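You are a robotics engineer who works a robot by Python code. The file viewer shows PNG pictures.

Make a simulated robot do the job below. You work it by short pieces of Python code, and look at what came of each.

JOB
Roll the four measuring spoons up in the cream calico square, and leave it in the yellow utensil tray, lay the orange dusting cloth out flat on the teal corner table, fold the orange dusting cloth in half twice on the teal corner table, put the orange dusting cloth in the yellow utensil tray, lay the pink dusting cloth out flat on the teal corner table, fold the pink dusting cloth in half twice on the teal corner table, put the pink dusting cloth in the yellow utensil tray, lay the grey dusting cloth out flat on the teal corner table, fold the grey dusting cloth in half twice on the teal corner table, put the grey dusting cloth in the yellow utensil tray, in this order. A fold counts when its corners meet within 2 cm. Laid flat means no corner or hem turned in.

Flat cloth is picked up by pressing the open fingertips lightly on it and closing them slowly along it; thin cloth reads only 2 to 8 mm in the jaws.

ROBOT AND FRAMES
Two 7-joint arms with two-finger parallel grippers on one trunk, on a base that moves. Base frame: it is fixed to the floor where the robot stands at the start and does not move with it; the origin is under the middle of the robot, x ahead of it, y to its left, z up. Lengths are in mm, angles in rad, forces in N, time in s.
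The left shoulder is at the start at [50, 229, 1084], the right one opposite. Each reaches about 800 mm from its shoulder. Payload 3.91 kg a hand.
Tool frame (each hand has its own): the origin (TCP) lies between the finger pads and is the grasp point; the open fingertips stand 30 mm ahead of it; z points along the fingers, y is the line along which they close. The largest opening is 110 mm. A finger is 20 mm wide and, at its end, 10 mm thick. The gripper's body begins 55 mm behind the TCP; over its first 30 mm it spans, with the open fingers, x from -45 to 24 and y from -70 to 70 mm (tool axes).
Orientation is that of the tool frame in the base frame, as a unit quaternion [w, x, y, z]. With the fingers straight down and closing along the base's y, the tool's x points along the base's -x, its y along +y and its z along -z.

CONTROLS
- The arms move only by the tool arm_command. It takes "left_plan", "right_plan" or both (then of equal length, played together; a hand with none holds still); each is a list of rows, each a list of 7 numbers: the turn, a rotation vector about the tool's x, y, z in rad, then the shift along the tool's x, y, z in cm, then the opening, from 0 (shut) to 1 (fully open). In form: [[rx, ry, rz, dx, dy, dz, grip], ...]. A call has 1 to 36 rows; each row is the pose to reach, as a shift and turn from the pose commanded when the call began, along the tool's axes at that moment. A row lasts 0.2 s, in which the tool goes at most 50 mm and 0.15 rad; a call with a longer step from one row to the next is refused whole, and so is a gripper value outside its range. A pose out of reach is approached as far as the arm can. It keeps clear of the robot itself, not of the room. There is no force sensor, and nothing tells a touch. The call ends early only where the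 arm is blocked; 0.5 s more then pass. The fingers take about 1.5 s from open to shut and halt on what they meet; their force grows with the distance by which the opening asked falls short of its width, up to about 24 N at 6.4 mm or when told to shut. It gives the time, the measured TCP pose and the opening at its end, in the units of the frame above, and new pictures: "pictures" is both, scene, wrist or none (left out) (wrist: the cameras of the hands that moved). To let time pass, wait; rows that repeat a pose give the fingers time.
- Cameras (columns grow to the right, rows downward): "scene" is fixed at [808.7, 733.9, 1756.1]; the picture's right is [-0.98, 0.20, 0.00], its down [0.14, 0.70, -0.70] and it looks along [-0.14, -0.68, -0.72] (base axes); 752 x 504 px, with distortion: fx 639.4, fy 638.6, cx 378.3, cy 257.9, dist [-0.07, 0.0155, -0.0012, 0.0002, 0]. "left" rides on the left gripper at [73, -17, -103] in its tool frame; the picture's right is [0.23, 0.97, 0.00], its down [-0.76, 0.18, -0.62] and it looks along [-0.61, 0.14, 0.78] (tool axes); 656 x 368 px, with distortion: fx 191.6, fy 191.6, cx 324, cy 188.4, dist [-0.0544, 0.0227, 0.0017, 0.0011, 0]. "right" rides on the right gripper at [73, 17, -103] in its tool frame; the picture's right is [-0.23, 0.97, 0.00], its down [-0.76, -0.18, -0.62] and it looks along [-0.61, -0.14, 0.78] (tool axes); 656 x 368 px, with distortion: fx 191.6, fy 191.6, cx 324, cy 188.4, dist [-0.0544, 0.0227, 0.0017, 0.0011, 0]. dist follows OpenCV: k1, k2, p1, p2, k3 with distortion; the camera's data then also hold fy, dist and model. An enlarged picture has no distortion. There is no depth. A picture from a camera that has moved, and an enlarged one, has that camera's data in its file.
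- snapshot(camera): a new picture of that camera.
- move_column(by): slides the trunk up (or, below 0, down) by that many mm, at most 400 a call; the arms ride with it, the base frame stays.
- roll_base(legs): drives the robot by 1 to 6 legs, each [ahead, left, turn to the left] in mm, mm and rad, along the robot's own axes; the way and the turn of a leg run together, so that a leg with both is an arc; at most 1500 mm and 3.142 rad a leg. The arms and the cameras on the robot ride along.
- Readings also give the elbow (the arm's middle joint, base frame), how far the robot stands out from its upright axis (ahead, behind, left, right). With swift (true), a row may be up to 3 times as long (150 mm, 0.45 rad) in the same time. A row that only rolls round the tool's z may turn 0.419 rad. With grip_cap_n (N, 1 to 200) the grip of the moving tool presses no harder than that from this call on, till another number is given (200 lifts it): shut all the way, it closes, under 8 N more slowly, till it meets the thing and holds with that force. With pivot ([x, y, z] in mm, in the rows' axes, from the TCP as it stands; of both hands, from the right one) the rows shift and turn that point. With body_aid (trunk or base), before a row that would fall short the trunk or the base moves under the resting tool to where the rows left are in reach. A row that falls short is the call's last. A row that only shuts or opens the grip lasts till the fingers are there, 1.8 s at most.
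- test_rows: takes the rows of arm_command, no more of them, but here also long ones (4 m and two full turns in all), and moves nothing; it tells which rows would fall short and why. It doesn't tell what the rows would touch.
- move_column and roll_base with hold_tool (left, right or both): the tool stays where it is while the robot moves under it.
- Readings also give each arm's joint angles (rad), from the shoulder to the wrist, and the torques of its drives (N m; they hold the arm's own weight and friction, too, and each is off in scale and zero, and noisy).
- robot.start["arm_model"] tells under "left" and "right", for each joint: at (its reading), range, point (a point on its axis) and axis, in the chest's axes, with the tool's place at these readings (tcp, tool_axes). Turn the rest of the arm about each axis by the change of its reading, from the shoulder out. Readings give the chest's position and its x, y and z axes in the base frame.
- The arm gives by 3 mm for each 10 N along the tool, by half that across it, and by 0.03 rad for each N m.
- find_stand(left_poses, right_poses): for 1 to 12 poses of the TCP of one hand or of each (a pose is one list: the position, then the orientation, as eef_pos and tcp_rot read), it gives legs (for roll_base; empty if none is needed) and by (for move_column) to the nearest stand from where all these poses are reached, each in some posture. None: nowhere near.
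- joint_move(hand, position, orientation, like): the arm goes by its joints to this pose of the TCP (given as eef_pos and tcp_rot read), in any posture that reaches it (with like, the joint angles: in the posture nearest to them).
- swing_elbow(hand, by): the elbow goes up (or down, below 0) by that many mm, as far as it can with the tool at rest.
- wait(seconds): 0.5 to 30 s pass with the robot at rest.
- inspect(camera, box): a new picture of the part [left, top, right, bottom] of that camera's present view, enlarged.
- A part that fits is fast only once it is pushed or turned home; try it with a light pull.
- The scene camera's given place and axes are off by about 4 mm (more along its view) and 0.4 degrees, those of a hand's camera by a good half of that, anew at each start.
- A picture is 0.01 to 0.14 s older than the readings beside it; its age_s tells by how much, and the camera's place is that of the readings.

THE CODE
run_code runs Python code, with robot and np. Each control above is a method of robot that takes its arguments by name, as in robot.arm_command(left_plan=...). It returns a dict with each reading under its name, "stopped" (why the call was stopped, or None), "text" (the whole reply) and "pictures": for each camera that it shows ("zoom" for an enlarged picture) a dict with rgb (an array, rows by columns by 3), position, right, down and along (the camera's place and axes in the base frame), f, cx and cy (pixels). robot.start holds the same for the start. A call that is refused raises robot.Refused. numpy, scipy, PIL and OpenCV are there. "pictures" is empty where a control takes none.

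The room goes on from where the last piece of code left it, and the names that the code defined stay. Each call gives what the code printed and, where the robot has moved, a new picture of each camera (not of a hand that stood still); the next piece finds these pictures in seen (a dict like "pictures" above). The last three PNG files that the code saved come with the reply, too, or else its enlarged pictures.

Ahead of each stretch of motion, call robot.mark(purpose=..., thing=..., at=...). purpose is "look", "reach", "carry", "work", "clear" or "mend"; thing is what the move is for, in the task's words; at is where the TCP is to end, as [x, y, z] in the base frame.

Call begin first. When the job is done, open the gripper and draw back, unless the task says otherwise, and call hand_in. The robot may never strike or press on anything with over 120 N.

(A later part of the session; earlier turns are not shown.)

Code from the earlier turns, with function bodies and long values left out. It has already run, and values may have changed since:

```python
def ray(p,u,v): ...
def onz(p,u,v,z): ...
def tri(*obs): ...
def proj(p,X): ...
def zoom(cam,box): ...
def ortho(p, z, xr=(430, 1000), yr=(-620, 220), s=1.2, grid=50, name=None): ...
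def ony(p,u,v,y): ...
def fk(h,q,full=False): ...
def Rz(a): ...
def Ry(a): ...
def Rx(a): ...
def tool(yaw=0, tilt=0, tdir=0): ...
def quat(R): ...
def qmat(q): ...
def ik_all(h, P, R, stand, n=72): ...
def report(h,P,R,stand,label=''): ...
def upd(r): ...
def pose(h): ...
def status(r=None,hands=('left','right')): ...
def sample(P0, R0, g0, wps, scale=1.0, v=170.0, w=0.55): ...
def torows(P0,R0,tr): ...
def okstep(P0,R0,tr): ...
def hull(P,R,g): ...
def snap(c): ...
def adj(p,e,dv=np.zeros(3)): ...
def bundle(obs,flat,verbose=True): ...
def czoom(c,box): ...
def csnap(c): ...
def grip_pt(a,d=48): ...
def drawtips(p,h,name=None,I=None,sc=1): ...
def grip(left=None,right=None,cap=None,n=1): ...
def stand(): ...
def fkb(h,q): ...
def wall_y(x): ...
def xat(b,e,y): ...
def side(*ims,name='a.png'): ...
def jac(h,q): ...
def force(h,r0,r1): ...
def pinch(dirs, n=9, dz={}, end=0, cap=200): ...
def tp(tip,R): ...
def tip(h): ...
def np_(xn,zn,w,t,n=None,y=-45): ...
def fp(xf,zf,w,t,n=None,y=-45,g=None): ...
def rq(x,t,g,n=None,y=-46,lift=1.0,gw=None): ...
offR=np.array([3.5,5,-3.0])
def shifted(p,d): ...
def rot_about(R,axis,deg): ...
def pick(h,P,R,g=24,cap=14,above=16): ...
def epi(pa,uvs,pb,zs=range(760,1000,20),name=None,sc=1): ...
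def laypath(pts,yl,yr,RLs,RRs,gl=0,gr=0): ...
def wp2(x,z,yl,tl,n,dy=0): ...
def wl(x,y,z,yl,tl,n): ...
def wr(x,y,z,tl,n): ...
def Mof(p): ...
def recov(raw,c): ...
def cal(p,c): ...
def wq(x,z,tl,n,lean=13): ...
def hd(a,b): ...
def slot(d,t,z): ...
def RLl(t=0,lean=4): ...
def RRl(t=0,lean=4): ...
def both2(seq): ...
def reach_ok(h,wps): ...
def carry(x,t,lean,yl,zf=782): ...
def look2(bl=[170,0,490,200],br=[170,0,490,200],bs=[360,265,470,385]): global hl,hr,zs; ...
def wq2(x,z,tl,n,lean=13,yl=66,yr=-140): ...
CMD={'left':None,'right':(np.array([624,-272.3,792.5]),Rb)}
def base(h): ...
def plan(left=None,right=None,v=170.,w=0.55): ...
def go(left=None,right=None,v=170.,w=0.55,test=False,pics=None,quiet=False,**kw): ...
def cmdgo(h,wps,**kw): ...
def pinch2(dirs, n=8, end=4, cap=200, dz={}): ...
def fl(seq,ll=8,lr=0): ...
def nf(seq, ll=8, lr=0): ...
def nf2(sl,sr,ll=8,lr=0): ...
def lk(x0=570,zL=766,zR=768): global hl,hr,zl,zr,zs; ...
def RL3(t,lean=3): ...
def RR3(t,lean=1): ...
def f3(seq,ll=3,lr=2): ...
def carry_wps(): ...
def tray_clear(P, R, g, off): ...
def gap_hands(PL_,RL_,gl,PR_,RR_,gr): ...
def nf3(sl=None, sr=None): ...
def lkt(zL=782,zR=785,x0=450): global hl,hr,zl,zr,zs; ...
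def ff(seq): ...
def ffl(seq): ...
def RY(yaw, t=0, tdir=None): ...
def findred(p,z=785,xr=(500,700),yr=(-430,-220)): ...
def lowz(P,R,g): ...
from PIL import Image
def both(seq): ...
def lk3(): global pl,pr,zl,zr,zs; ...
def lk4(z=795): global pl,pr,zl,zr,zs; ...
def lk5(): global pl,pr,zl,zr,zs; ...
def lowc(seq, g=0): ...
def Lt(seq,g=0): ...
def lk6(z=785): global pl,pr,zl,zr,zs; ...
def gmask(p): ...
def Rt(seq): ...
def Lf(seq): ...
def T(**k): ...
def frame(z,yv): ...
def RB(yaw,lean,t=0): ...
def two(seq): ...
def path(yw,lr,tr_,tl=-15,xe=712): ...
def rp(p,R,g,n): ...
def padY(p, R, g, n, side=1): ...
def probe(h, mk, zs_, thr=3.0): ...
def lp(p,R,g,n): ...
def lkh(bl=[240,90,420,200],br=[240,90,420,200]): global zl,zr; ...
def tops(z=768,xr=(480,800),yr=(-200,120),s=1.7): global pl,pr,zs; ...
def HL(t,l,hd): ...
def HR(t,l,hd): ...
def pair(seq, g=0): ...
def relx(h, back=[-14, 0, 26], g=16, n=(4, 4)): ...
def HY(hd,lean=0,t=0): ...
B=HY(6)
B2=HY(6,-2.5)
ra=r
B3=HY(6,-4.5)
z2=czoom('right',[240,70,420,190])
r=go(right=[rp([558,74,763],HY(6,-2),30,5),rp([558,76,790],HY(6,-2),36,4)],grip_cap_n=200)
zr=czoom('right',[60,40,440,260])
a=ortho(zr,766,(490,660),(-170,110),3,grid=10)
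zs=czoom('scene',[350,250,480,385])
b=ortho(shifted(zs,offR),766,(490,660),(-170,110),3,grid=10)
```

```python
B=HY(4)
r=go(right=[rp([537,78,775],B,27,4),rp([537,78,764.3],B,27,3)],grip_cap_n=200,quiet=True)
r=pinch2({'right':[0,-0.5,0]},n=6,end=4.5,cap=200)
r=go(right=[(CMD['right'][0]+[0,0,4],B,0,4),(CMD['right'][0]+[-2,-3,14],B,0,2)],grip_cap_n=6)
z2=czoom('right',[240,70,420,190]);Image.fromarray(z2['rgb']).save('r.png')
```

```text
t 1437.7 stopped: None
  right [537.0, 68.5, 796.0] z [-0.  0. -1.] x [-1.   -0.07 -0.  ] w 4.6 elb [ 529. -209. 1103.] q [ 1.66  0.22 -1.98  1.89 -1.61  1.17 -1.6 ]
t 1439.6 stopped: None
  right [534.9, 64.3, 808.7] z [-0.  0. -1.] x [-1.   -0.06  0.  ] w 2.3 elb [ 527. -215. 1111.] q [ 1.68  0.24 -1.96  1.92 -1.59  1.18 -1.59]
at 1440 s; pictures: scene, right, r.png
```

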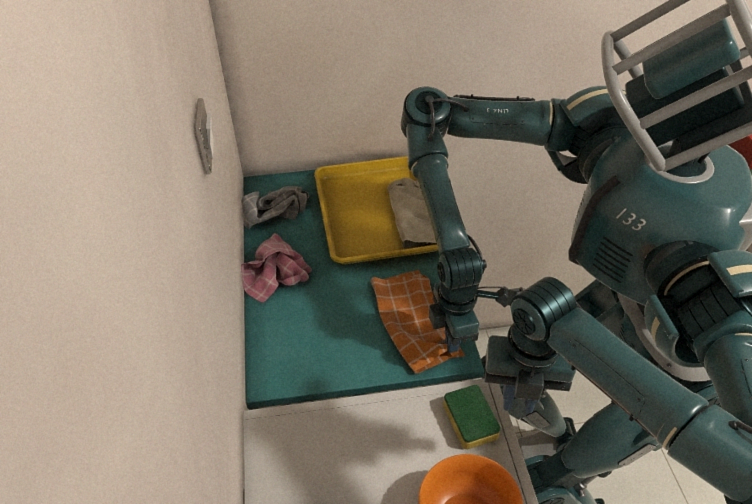

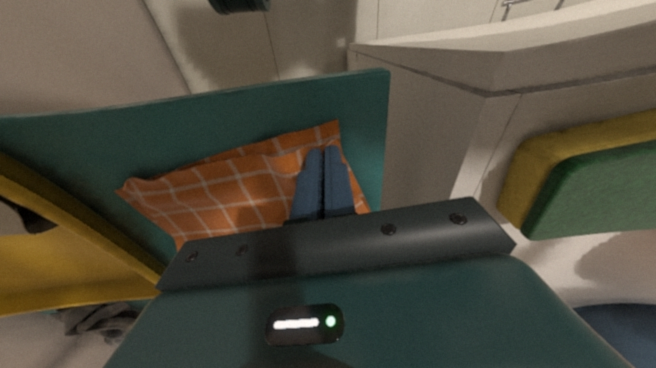

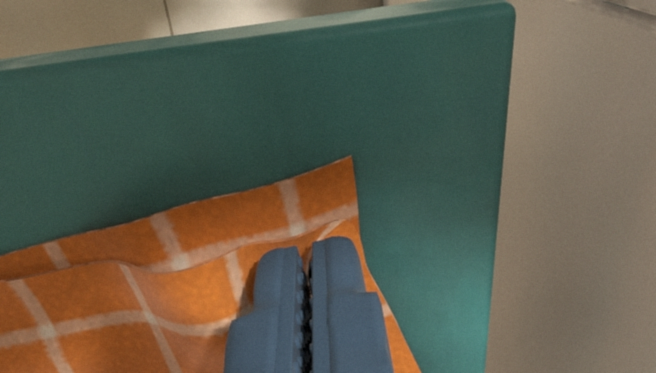

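```python
import inspect as _i2
tops(768,(470,700),(-200,130),2.0)
lkh([200,60,460,230],[200,60,460,230])
print(pose('right'),tip('right'),pose('left')[0])
s=csnap('scene');Image.fromarray(s['rgb']).save('c.png')
```

```text
(array([534.9,  64.3, 808.7]), array([[-0.99794801, -0.06399407, -0.00212806],
       [-0.06400208,  0.997942  ,  0.00393582],
       [ 0.00187182,  0.00406394, -0.99998999]])) [534.83615807  64.41807453 778.70030029] [520.5 305.3 990.2]
at 1440 s; pictures: a.png, b.png, c.png
```

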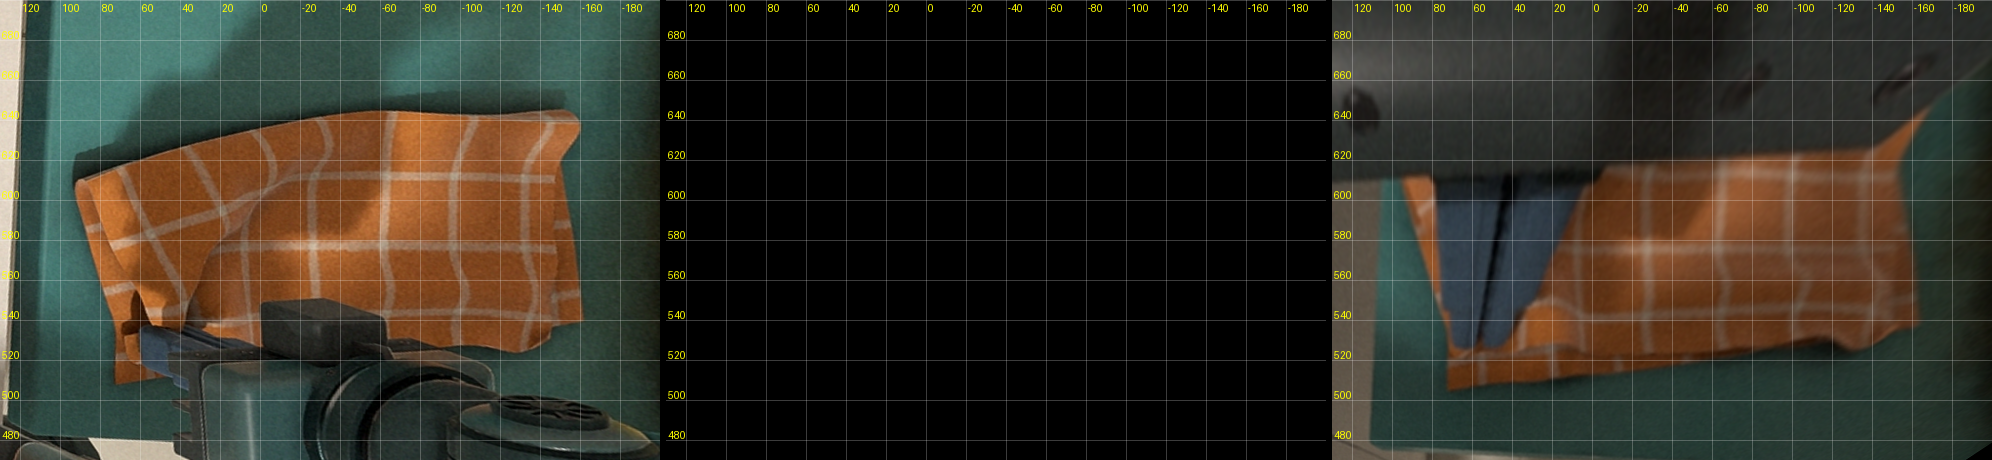

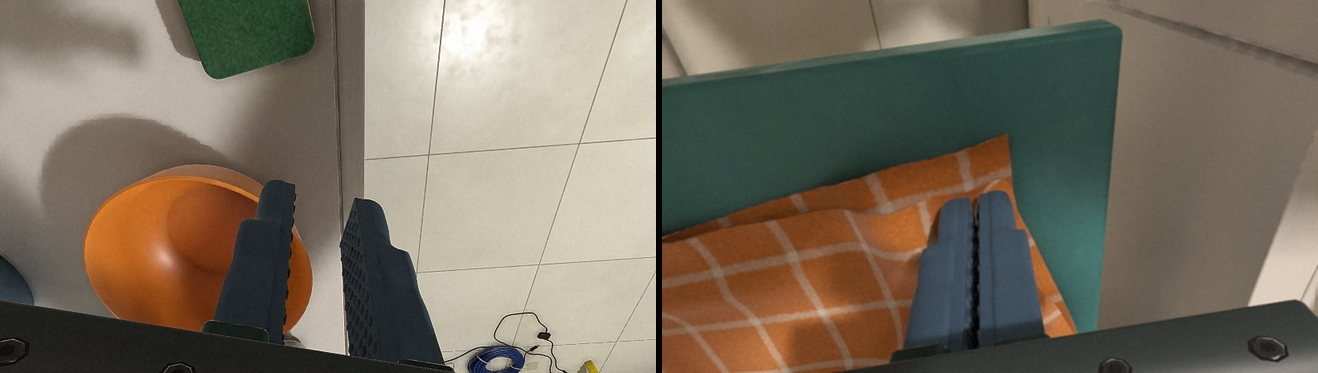

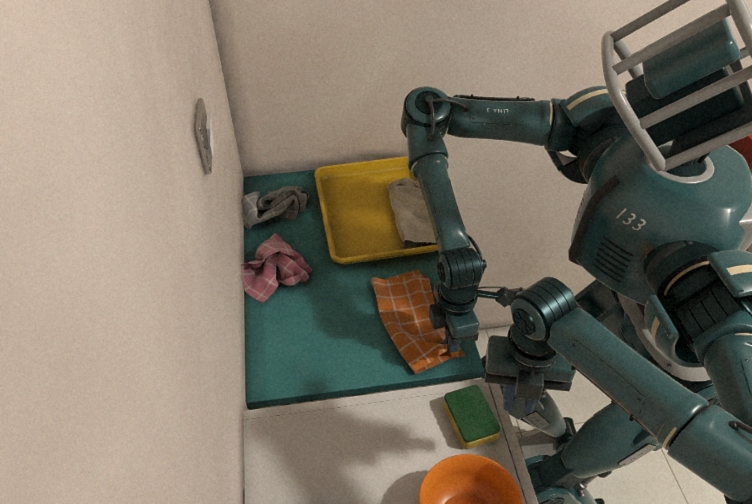

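```python
z1=czoom('scene',[410,320,480,385]);z2=czoom('right',[320,110,400,170])
side(z1['rgb'],z2['rgb'],name='a.png')
print(z1['rgb'].shape,z2['rgb'].shape)
```

```text
(503, 752, 3) (373, 656, 3)
at 1440 s; pictures: a.png
```

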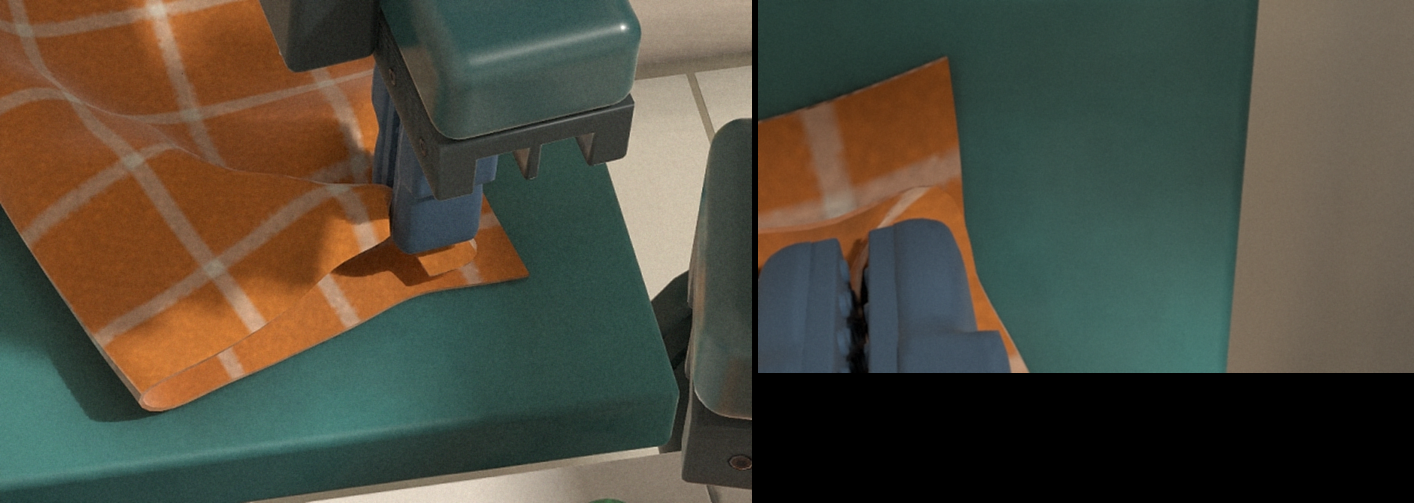

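```python
robot.mark(purpose='work',thing='orange dusting cloth',at=[522,58,801])
W=[rp([526,60,778],HY(4),0,3),rp([522,58,771.5],HY(4),0,3)]
r=go(right=W,grip_cap_n=6)
robot.mark(purpose='clear',thing='orange dusting cloth',at=[530,-20,880])
W=[rp([522,60,772],HY(4),16,4),rp([522,62,800],HY(4),20,3),rp([528,10,845],HY(4),26,4),rp([540,-50,855],HY(2),30,4)]
r=go(right=W,grip_cap_n=200)
tops(768,(470,700),(-200,130),2.0)
```

```text
t 1441.1 stopped: None
  right [522.2, 59.3, 801.8] z [-0.  0. -1.] x [-1.   -0.07 -0.  ] w 2.3 elb [ 527. -218. 1108.] q [ 1.67  0.25 -1.98  1.96 -1.63  1.18 -1.55]
t 1449.8 stopped: None
  right [539.6, -49.2, 885.4] z [ 0.  0. -1.] x [-1.   -0.04 -0.  ] w 29.7 elb [ 466. -331. 1152.] q [ 1.86  0.66 -1.92  2.14 -1.47  1.31 -1.79]
code4:6: RuntimeWarning: overflow encountered in cast
  uv=proj(p,P).reshape(X.shape+(2,)).astype(np.float32)
at 1450 s; pictures: scene, right, a.png
```

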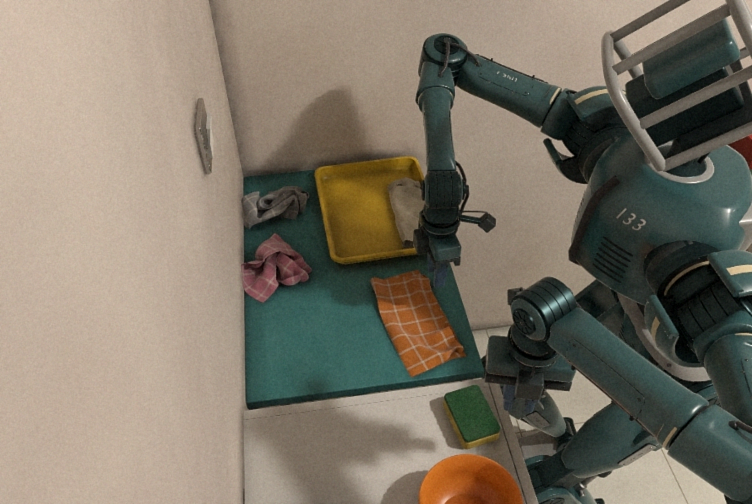

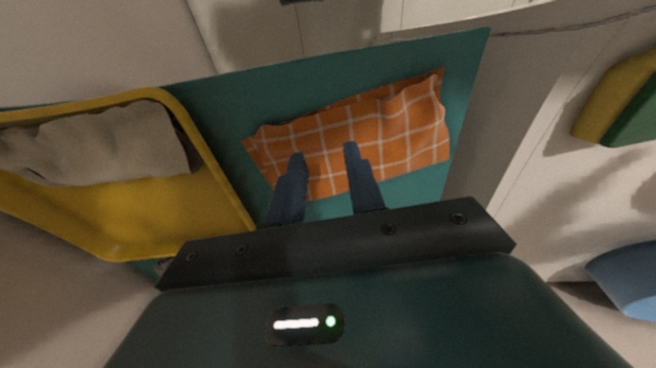

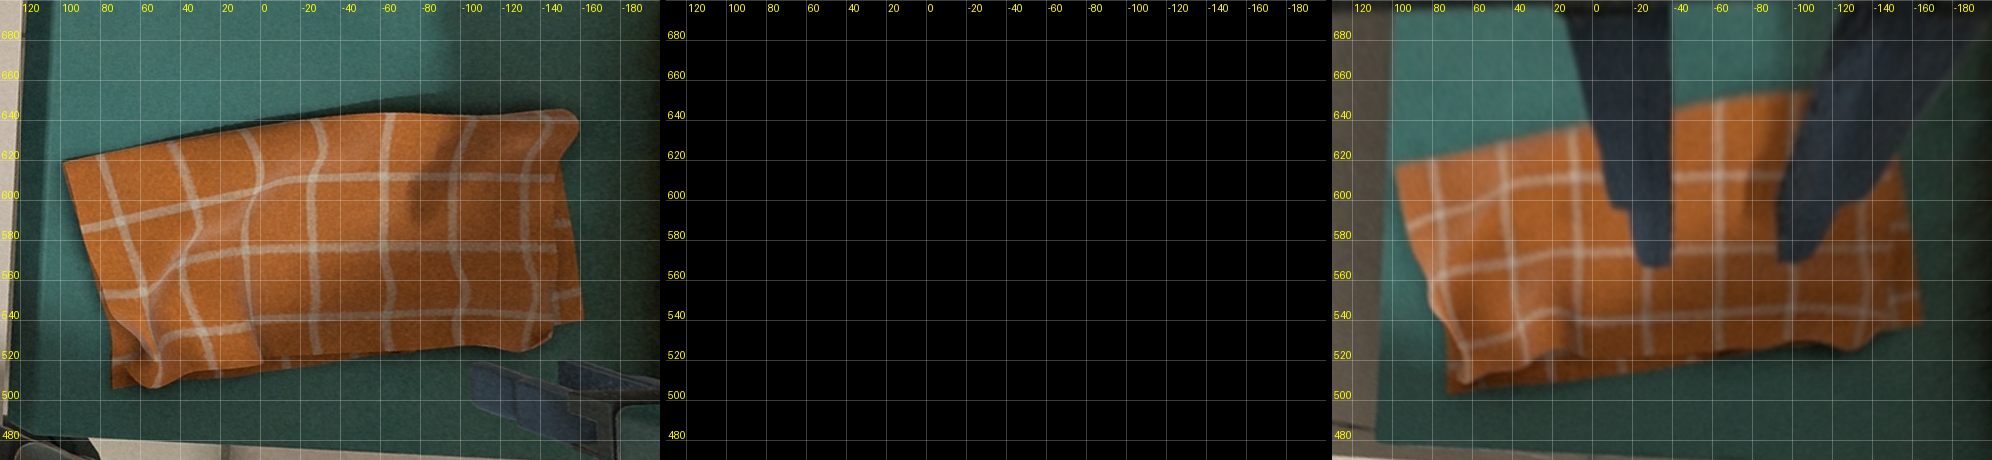

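```python
z1=czoom('scene',[415,325,475,380]);z2=czoom('right',[400,55,470,125]);z3=czoom('scene',[365,255,435,310]);z4=czoom('right',[230,110,300,180])
side(z1['rgb'],z2['rgb'],name='a.png');side(z3['rgb'],z4['rgb'],name='b.png')
```

```text
at 1450 s; pictures: a.png, b.png
```

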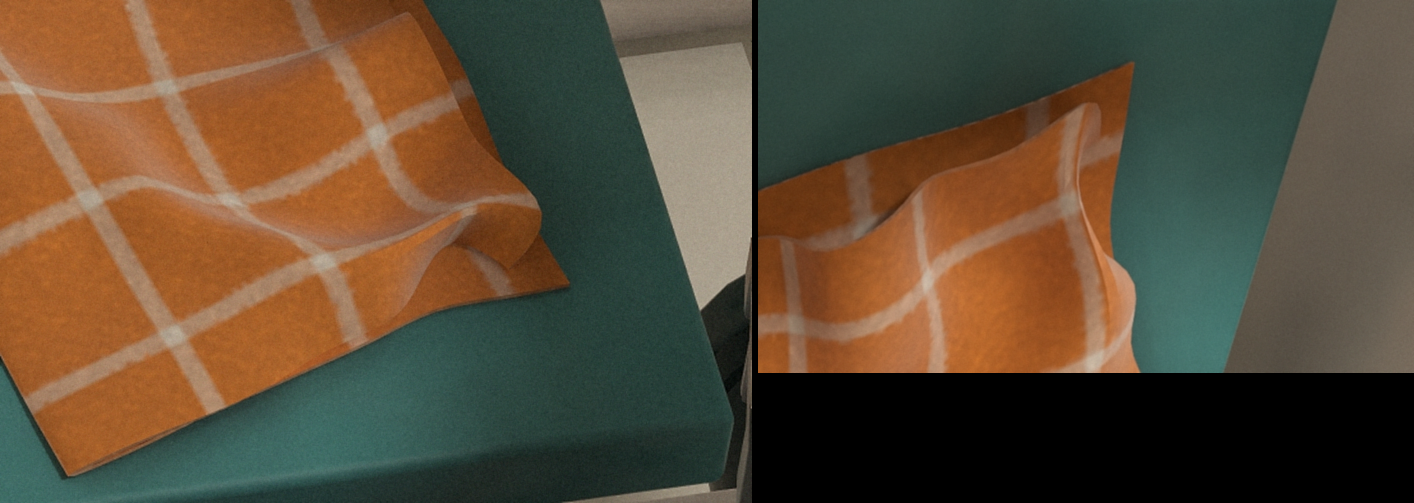

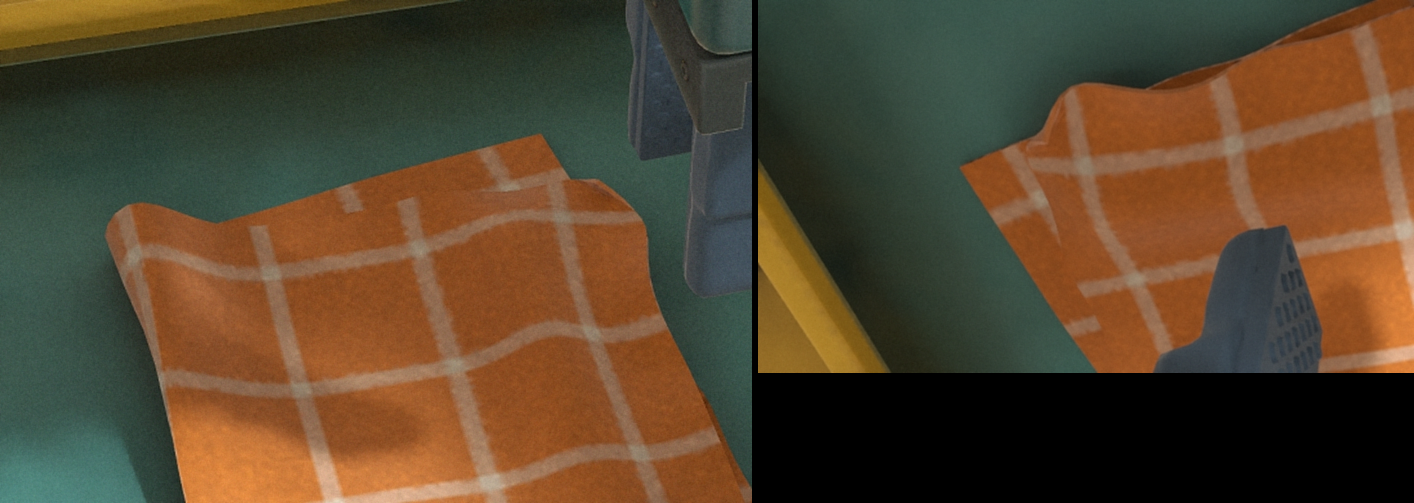

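```python
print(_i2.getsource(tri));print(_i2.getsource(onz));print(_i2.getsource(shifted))
z1s=shifted(z1,offR)
for n,a,b in [('L1',(569,287),(1133-758,62)),('apex stripe end',(533,202),(1083-758,106)),('stripe cross',(472,207),(1070-758,200)),('cross2',(376,133),(927-758,275)),('edge stripe2',(455,95),(918-758,192))]:
    print(n,tri([(z1s,a),(z2,b)]) if True else 0)
print('tip',onz(z1s,(512,267),766.5))
```

```text
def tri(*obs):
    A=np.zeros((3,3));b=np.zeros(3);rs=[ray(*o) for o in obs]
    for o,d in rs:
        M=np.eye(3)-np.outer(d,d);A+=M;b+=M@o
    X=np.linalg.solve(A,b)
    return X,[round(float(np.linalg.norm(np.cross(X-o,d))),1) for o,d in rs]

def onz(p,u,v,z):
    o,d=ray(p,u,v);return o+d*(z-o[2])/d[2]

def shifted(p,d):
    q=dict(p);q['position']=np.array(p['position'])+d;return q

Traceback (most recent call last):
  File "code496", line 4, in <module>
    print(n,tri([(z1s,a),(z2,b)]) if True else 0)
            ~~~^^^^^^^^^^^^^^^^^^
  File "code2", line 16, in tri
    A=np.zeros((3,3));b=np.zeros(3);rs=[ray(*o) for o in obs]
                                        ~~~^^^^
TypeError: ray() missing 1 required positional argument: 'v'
at 1450 s; pictures: none, as the robot has not moved
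```

```python
for n,a,b in [('L1',(569,287),(1133-758,62)),('apex stripe end',(533,202),(1083-758,106)),('stripe cross',(472,207),(1070-758,200)),('cross2',(376,133),(927-758,275)),('edge stripe2',(455,95),(918-758,192))]:
    print(n,tri((z1s,*a),(z2,*b)))
print('tip',onz(z1s,512,267,766.5))
z3s=shifted(z3,offR)
for n,a,b in [('R1',(541,135),(962-758,168)),('top stripe end',(640,217),(1072-758,90)),('cross',(559,217),(1084-758,165)),('cross2',(417,248),(1133-758,279)),('edge',(408,199),(1082-758,291))]:
    print(n,tri((z3s,*a),(z4,*b)))
print('R2',onz(z3s,565,181,766),onz(z4,1030-758,150,766))
```

```text
L1 (array([508.08223982,  78.88834308, 762.29636772]), [0.7, 0.7])
apex stripe end (array([512.02148216,  64.75873916, 773.90827851]), [1.3, 1.3])
stripe cross (array([526.72631076,  64.39336824, 776.17620285]), [0.0, 0.0])
cross2 (array([538.64355145,  38.7516725 , 770.83151758]), [1.1, 1.1])
edge stripe2 (array([520.64652886,  34.82564169, 774.30136969]), [0.9, 0.9])
tip [520.1097115   74.16770799 766.5       ]
R1 (array([ 543.41693775, -159.45388526,  762.56348598]), [1.0, 1.0])
top stripe end (array([ 529.06744392, -123.91627713,  768.34584657]), [0.5, 0.5])
cross (array([ 546.89492263, -128.63782429,  767.32032477]), [0.5, 0.5])
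cross2 (array([ 580.20104237, -129.44203788,  763.89516902]), [0.9, 0.9])
edge (array([ 579.4204835 , -142.28180495,  766.84292015]), [1.1, 1.1])
R2 [ 542.21918431 -139.81920703  766.        ] [ 541.72680543 -140.74152363  766.        ]
at 1450 s; pictures: none, as the robot has not moved
```

```python
robot.mark(purpose='mend',thing='orange dusting cloth',at=[535,63,799])
W=[rp([536,40,820],HY(6),28,4),rp([535,63,790],HY(8),28,3),rp([535,63,769],HY(8),28,3)]
r=go(right=W,grip_cap_n=200)
pinch2({'right':[0,0,0]},n=5,end=3,cap=6)
z1=czoom('scene',[415,325,475,380]);z2=czoom('right',[290,100,400,180])
side(z1['rgb'],z2['rgb'],name='a.png')
```

```text
t 1452.2 stopped: None
  right [535.0, 64.6, 799.4] z [-0.  0. -1.] x [-0.99 -0.14  0.  ] w 28.3 elb [ 528. -214. 1103.] q [ 1.66  0.24 -1.97  1.91 -1.61  1.18 -1.66]
t 1455.2 stopped: None
  right [534.9, 64.6, 799.2] z [-0.  0. -1.] x [-0.99 -0.14  0.  ] w 3.2 elb [ 528. -214. 1103.] q [ 1.66  0.24 -1.97  1.91 -1.61  1.18 -1.66]
at 1455 s; pictures: scene, right, a.png
```

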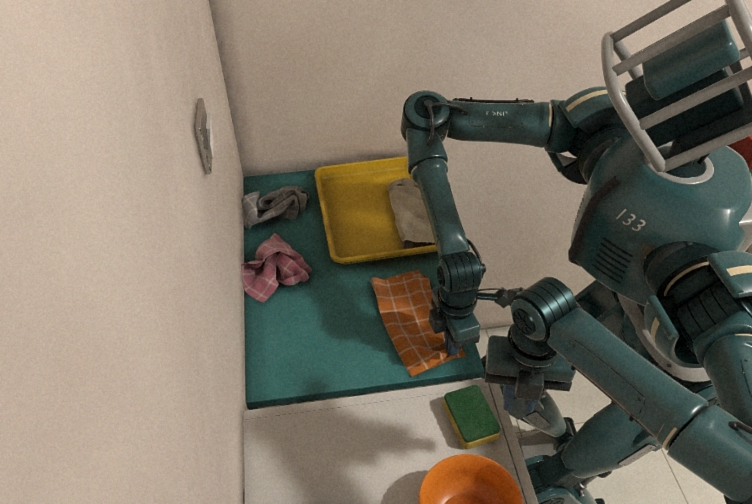

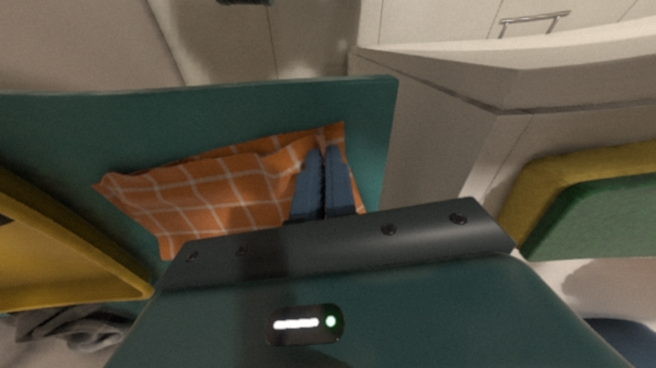

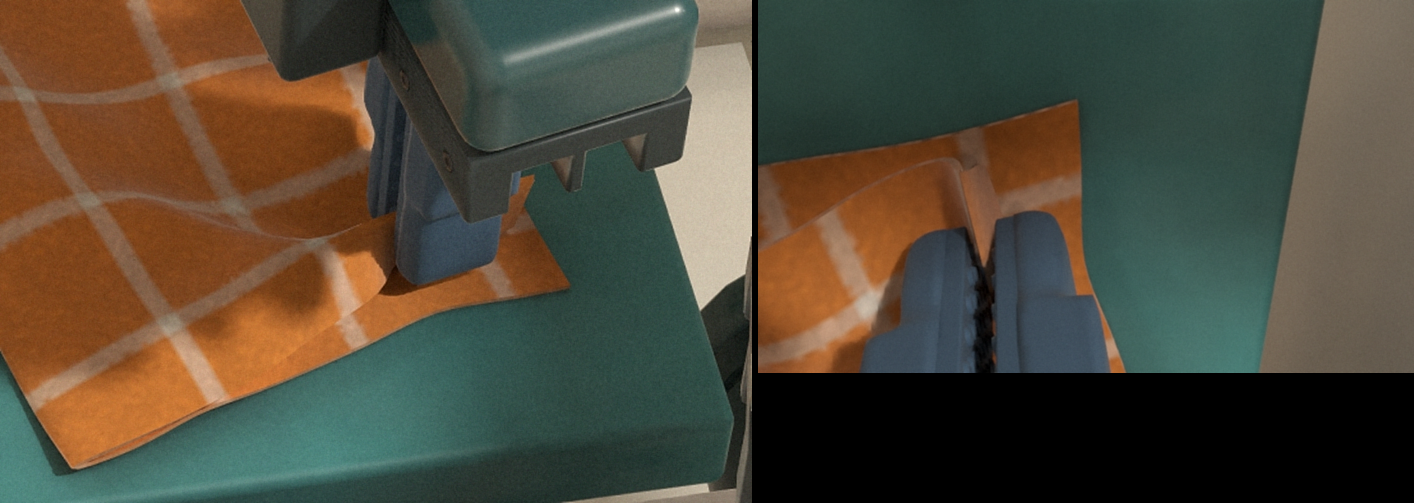

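```python
robot.mark(purpose='reach',thing='orange dusting cloth',at=[566,-132,840])
W=[rp([535,65,774],HY(8),16,3),rp([535,68,786],HY(8),26,3),rp([540,40,822],HY(7),30,3),rp([560,-95,825],HY(5,1.5),30,6),rp([566,-130,805],HY(5,1.5),30,3)]
r=go(right=W,grip_cap_n=200)
z1=czoom('scene',[415,325,475,380]);z2=czoom('right',[270,100,400,190])
side(z1['rgb'],z2['rgb'],name='b.png')
tops(768,(470,700),(-200,130),2.0)
```

```text
t 1459.2 stopped: None
  right [565.9, -129.4, 834.8] z [-0.01  0.02 -1.  ] x [-1.   -0.09  0.  ] w 30.4 elb [ 425. -381. 1120.] q [ 1.78  0.88 -2.03  2.07 -1.58  1.23 -2.12]
at 1459 s; pictures: scene, right, b.png, a.png
```

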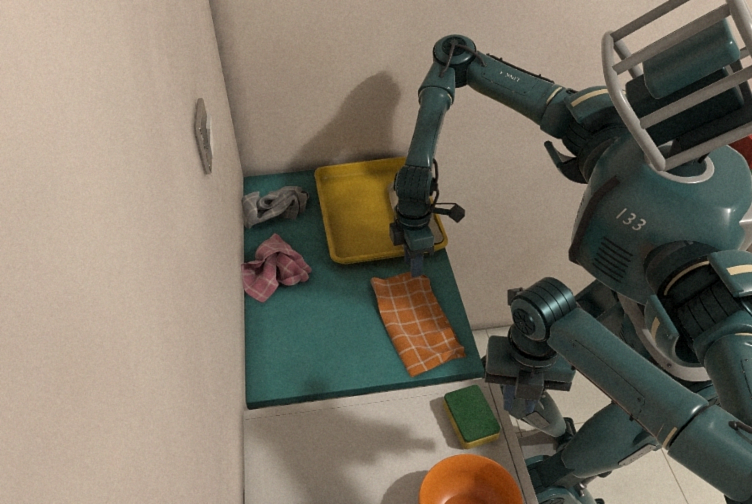

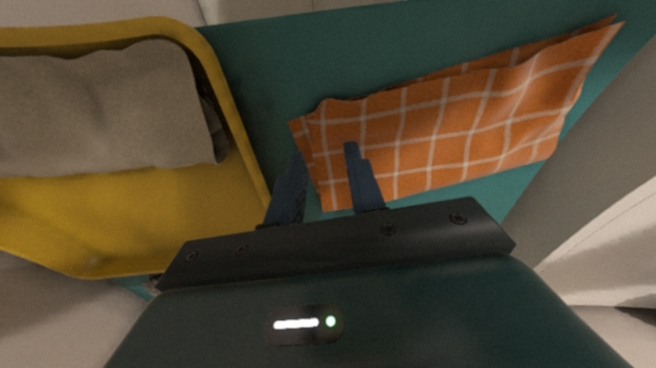

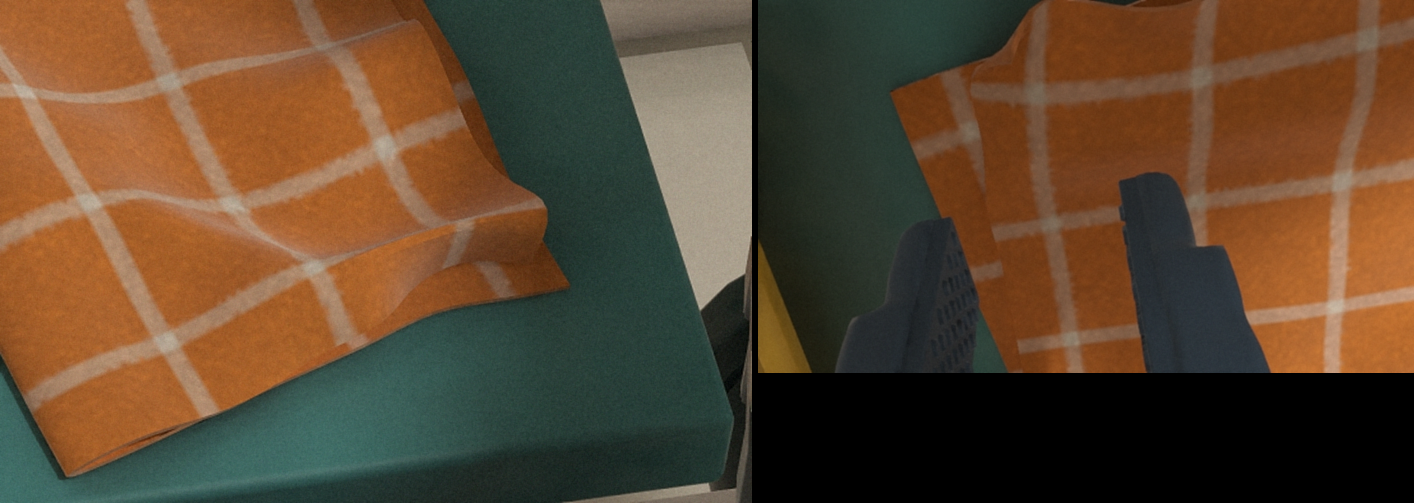

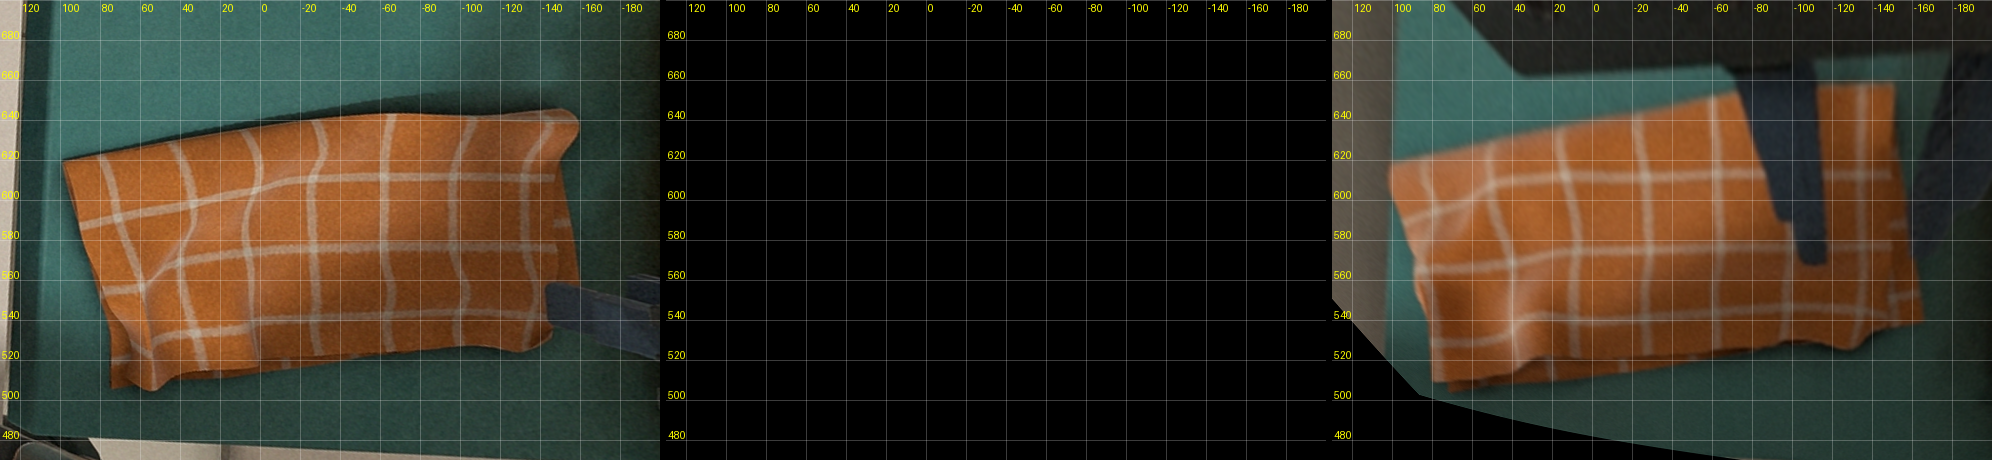

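```python
robot.mark(purpose='reach',thing='orange dusting cloth',at=[572,-129,793])
r0=go(right=[rp([572,-129,780],HY(6,1.5),30,3),rp([572,-129,769],HY(6,1.5),30,2)],grip_cap_n=200,quiet=True)
r1=go(right=[rp([572,-129,762.3],HY(6,1.5),30,3)],grip_cap_n=200)
print(force('right',r0,r1),tip('right'))
za=czoom('right',[270,100,390,180])
P0,R0=CMD['right']
W=[rp([572,-129+ (30-g)*0.3,762.3],HY(6,l),g,n) for g,l,n in [(16,2.2,5)]]
r2=go(right=W,grip_cap_n=200);print(force('right',r0,r2))
zb=czoom('right',[270,100,390,180]);z3=czoom('scene',[375,250,445,305])
side(za['rgb'],zb['rgb'],z3['rgb'],name='a.png')
```

```text
t 1461.5 stopped: None
  right [571.9, -128.2, 795.7] z [-0.    0.02 -1.  ] x [-0.99 -0.11  0.  ] w 30.4 elb [ 437. -372. 1105.] q [ 1.7   0.83 -2.08  2.   -1.65  1.15 -2.13]
[-0.89649822 -0.71774288  8.87285586] [ 571.80516838 -127.54445097  765.70731318]
t 1462.8 stopped: None
  right [572.4, -125.2, 795.9] z [-0.    0.04 -1.  ] x [-0.99 -0.1  -0.  ] w 15.6 elb [ 436. -373. 1104.] q [ 1.7   0.84 -2.07  2.   -1.64  1.13 -2.13]
[ 0.58742665 -1.56803863  9.07556586]
at 1463 s; pictures: scene, right
```

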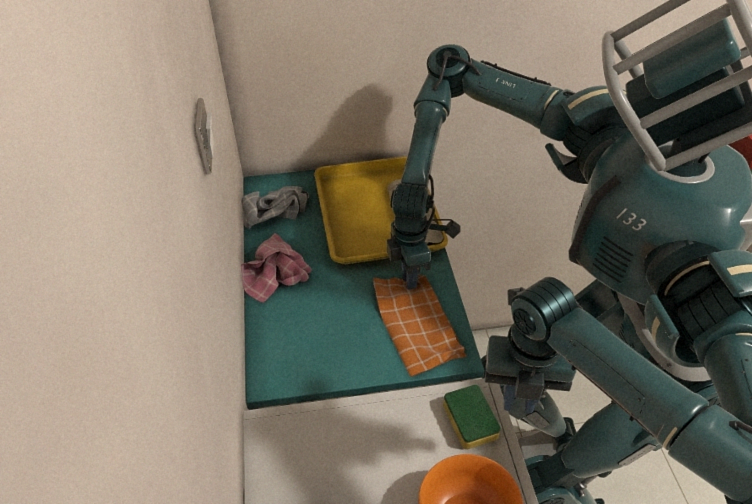

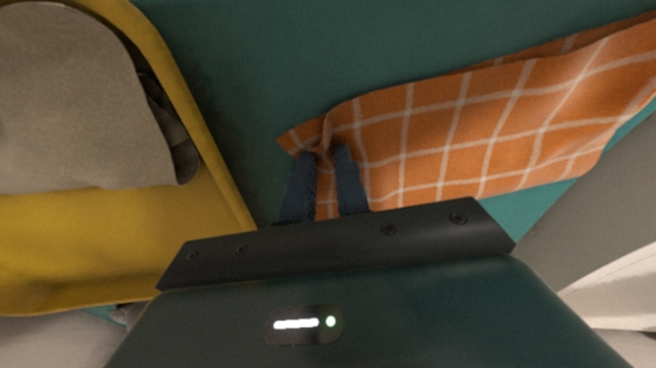

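```python
side(za['rgb'],zb['rgb'],name='b.png');Image.fromarray(z3['rgb']).save('c.png')
```

```text
at 1463 s; pictures: b.png, c.png
```

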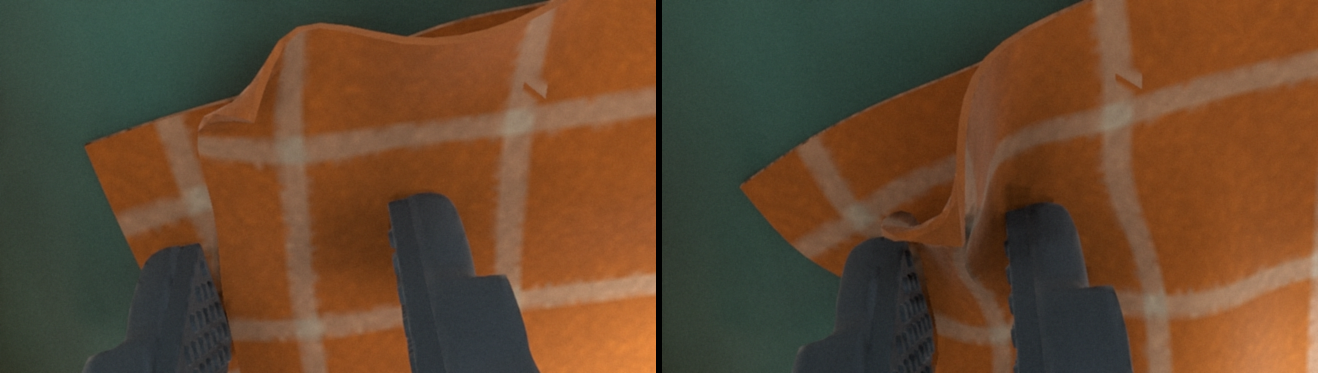

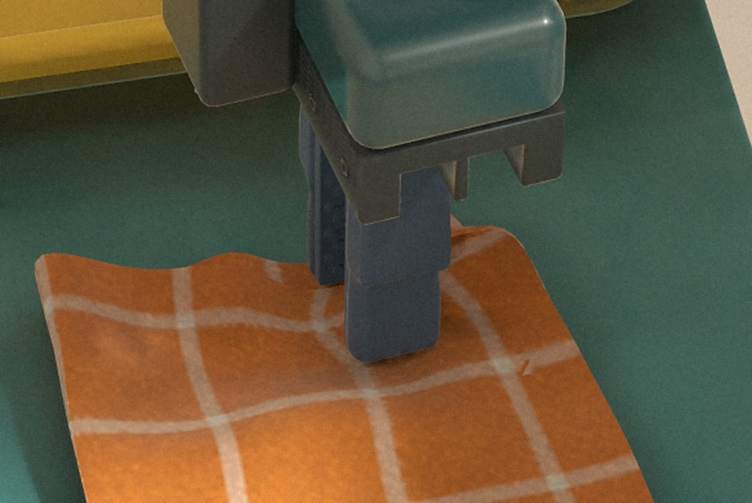

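```python
zc=czoom('right',[295,135,350,200]);zd=czoom('scene',[395,268,430,295])
side(zc['rgb'],zd['rgb'],name='b.png')
tops(768,(500,680),(-200,-60),3.5)
```

```text
at 1463 s; pictures: b.png, a.png
```

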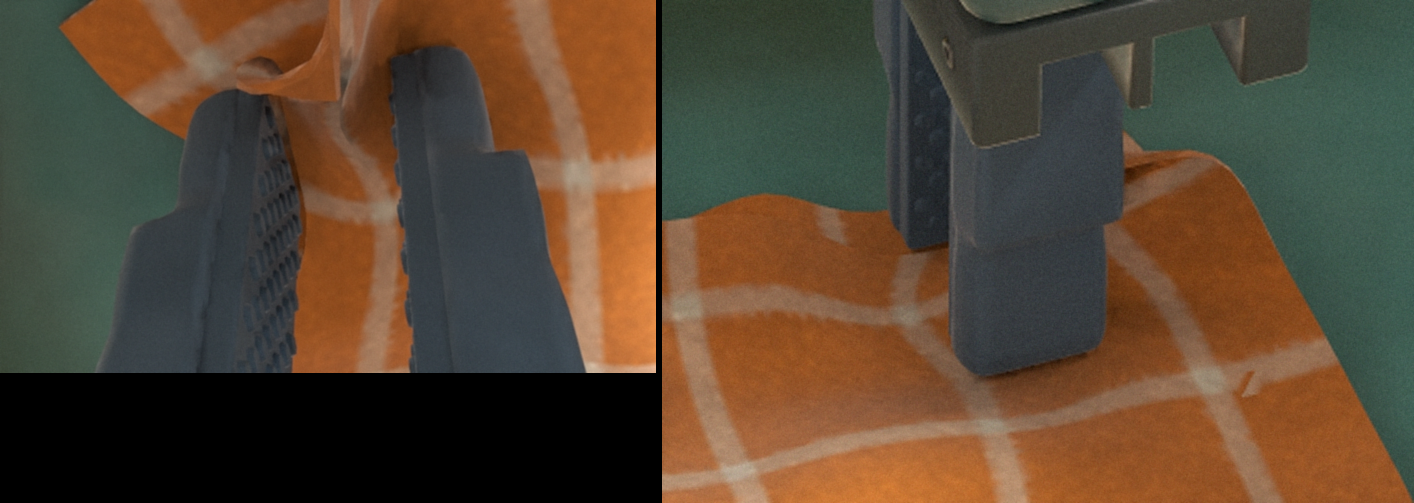

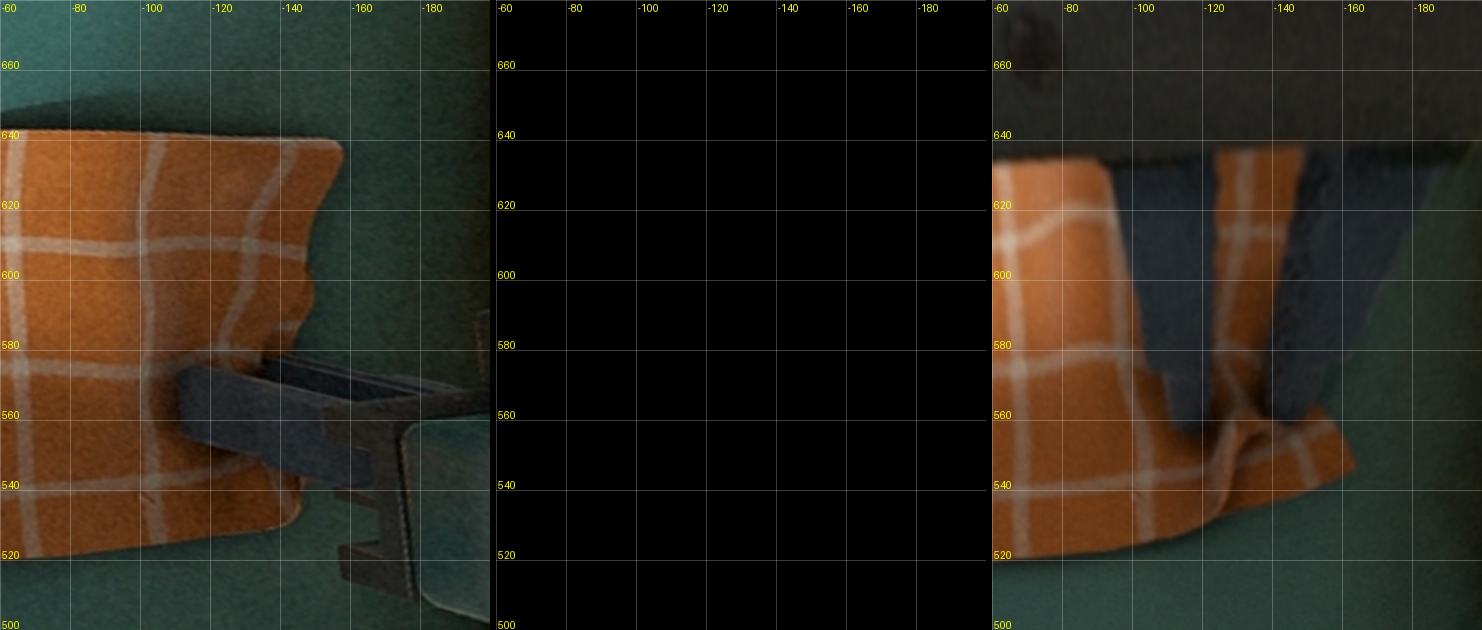

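```python
W=[rp([572,-123.5,762.3],HY(6,3.0),5,6)]
r2=go(right=W,grip_cap_n=200);print(force('right',r0,r2))
zc=czoom('right',[285,115,365,190]);zd=czoom('scene',[390,262,435,297])
side(zc['rgb'],zd['rgb'],name='b.png')
```

```text
t 1464.1 stopped: None
  right [572.2, -123.3, 795.5] z [ 0.    0.05 -1.  ] x [-0.99 -0.1  -0.01] w 5.3 elb [ 436. -374. 1103.] q [ 1.7   0.84 -2.06  2.01 -1.64  1.13 -2.13]
[2.2270521  1.99549956 6.93420398]
at 1464 s; pictures: scene, right, b.png
```

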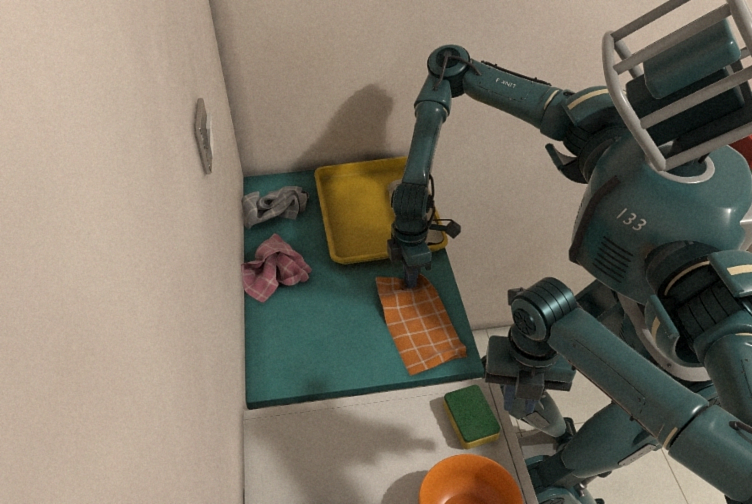

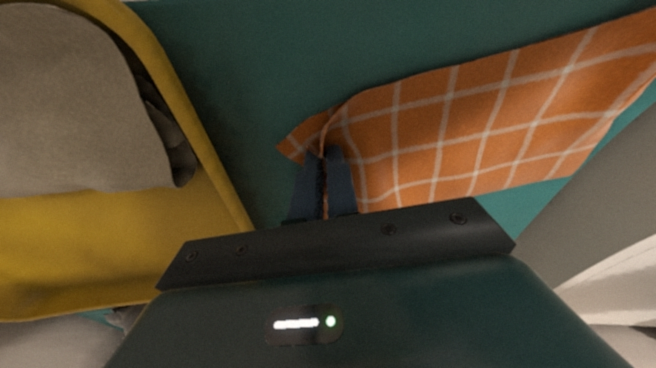

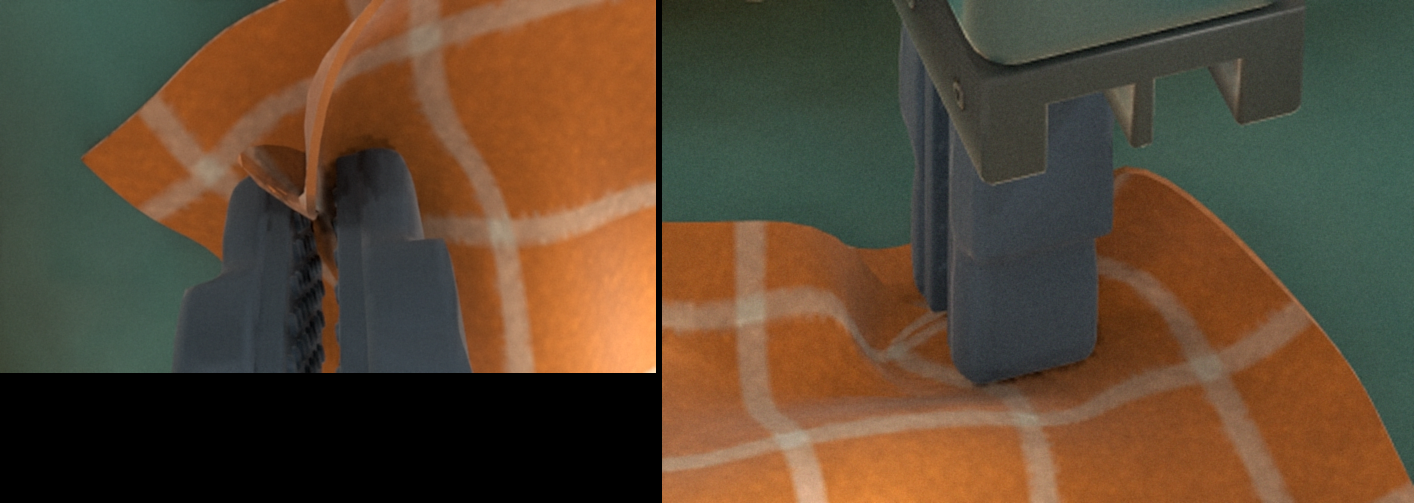

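```python
r=pinch2({'right':[0,0,0]},n=2,end=0,cap=10)
robot.mark(purpose='work',thing='orange dusting cloth',at=[572,-120,820])
r=go(right=[rp([572,-121,783],HY(6,2.0),0,4)],grip_cap_n=10)
zc=czoom('right',[265,100,385,190]);zd=czoom('scene',[375,250,445,305])
side(zc['rgb'],zd['rgb'],name='b.png')
```

```text
t 1465.3 stopped: None
  right [572.4, -123.8, 795.5] z [-0.    0.05 -1.  ] x [-0.99 -0.1  -0.  ] w 2.5 elb [ 435. -374. 1103.] q [ 1.69  0.84 -2.06  2.   -1.64  1.12 -2.13]
t 1466.4 stopped: None
  right [571.8, -120.4, 813.3] z [-0.01  0.04 -1.  ] x [-0.99 -0.1   0.  ] w 2.5 elb [ 436. -373. 1111.] q [ 1.73  0.83 -2.04  2.02 -1.61  1.18 -2.12]
at 1466 s; pictures: scene, right, b.png
```

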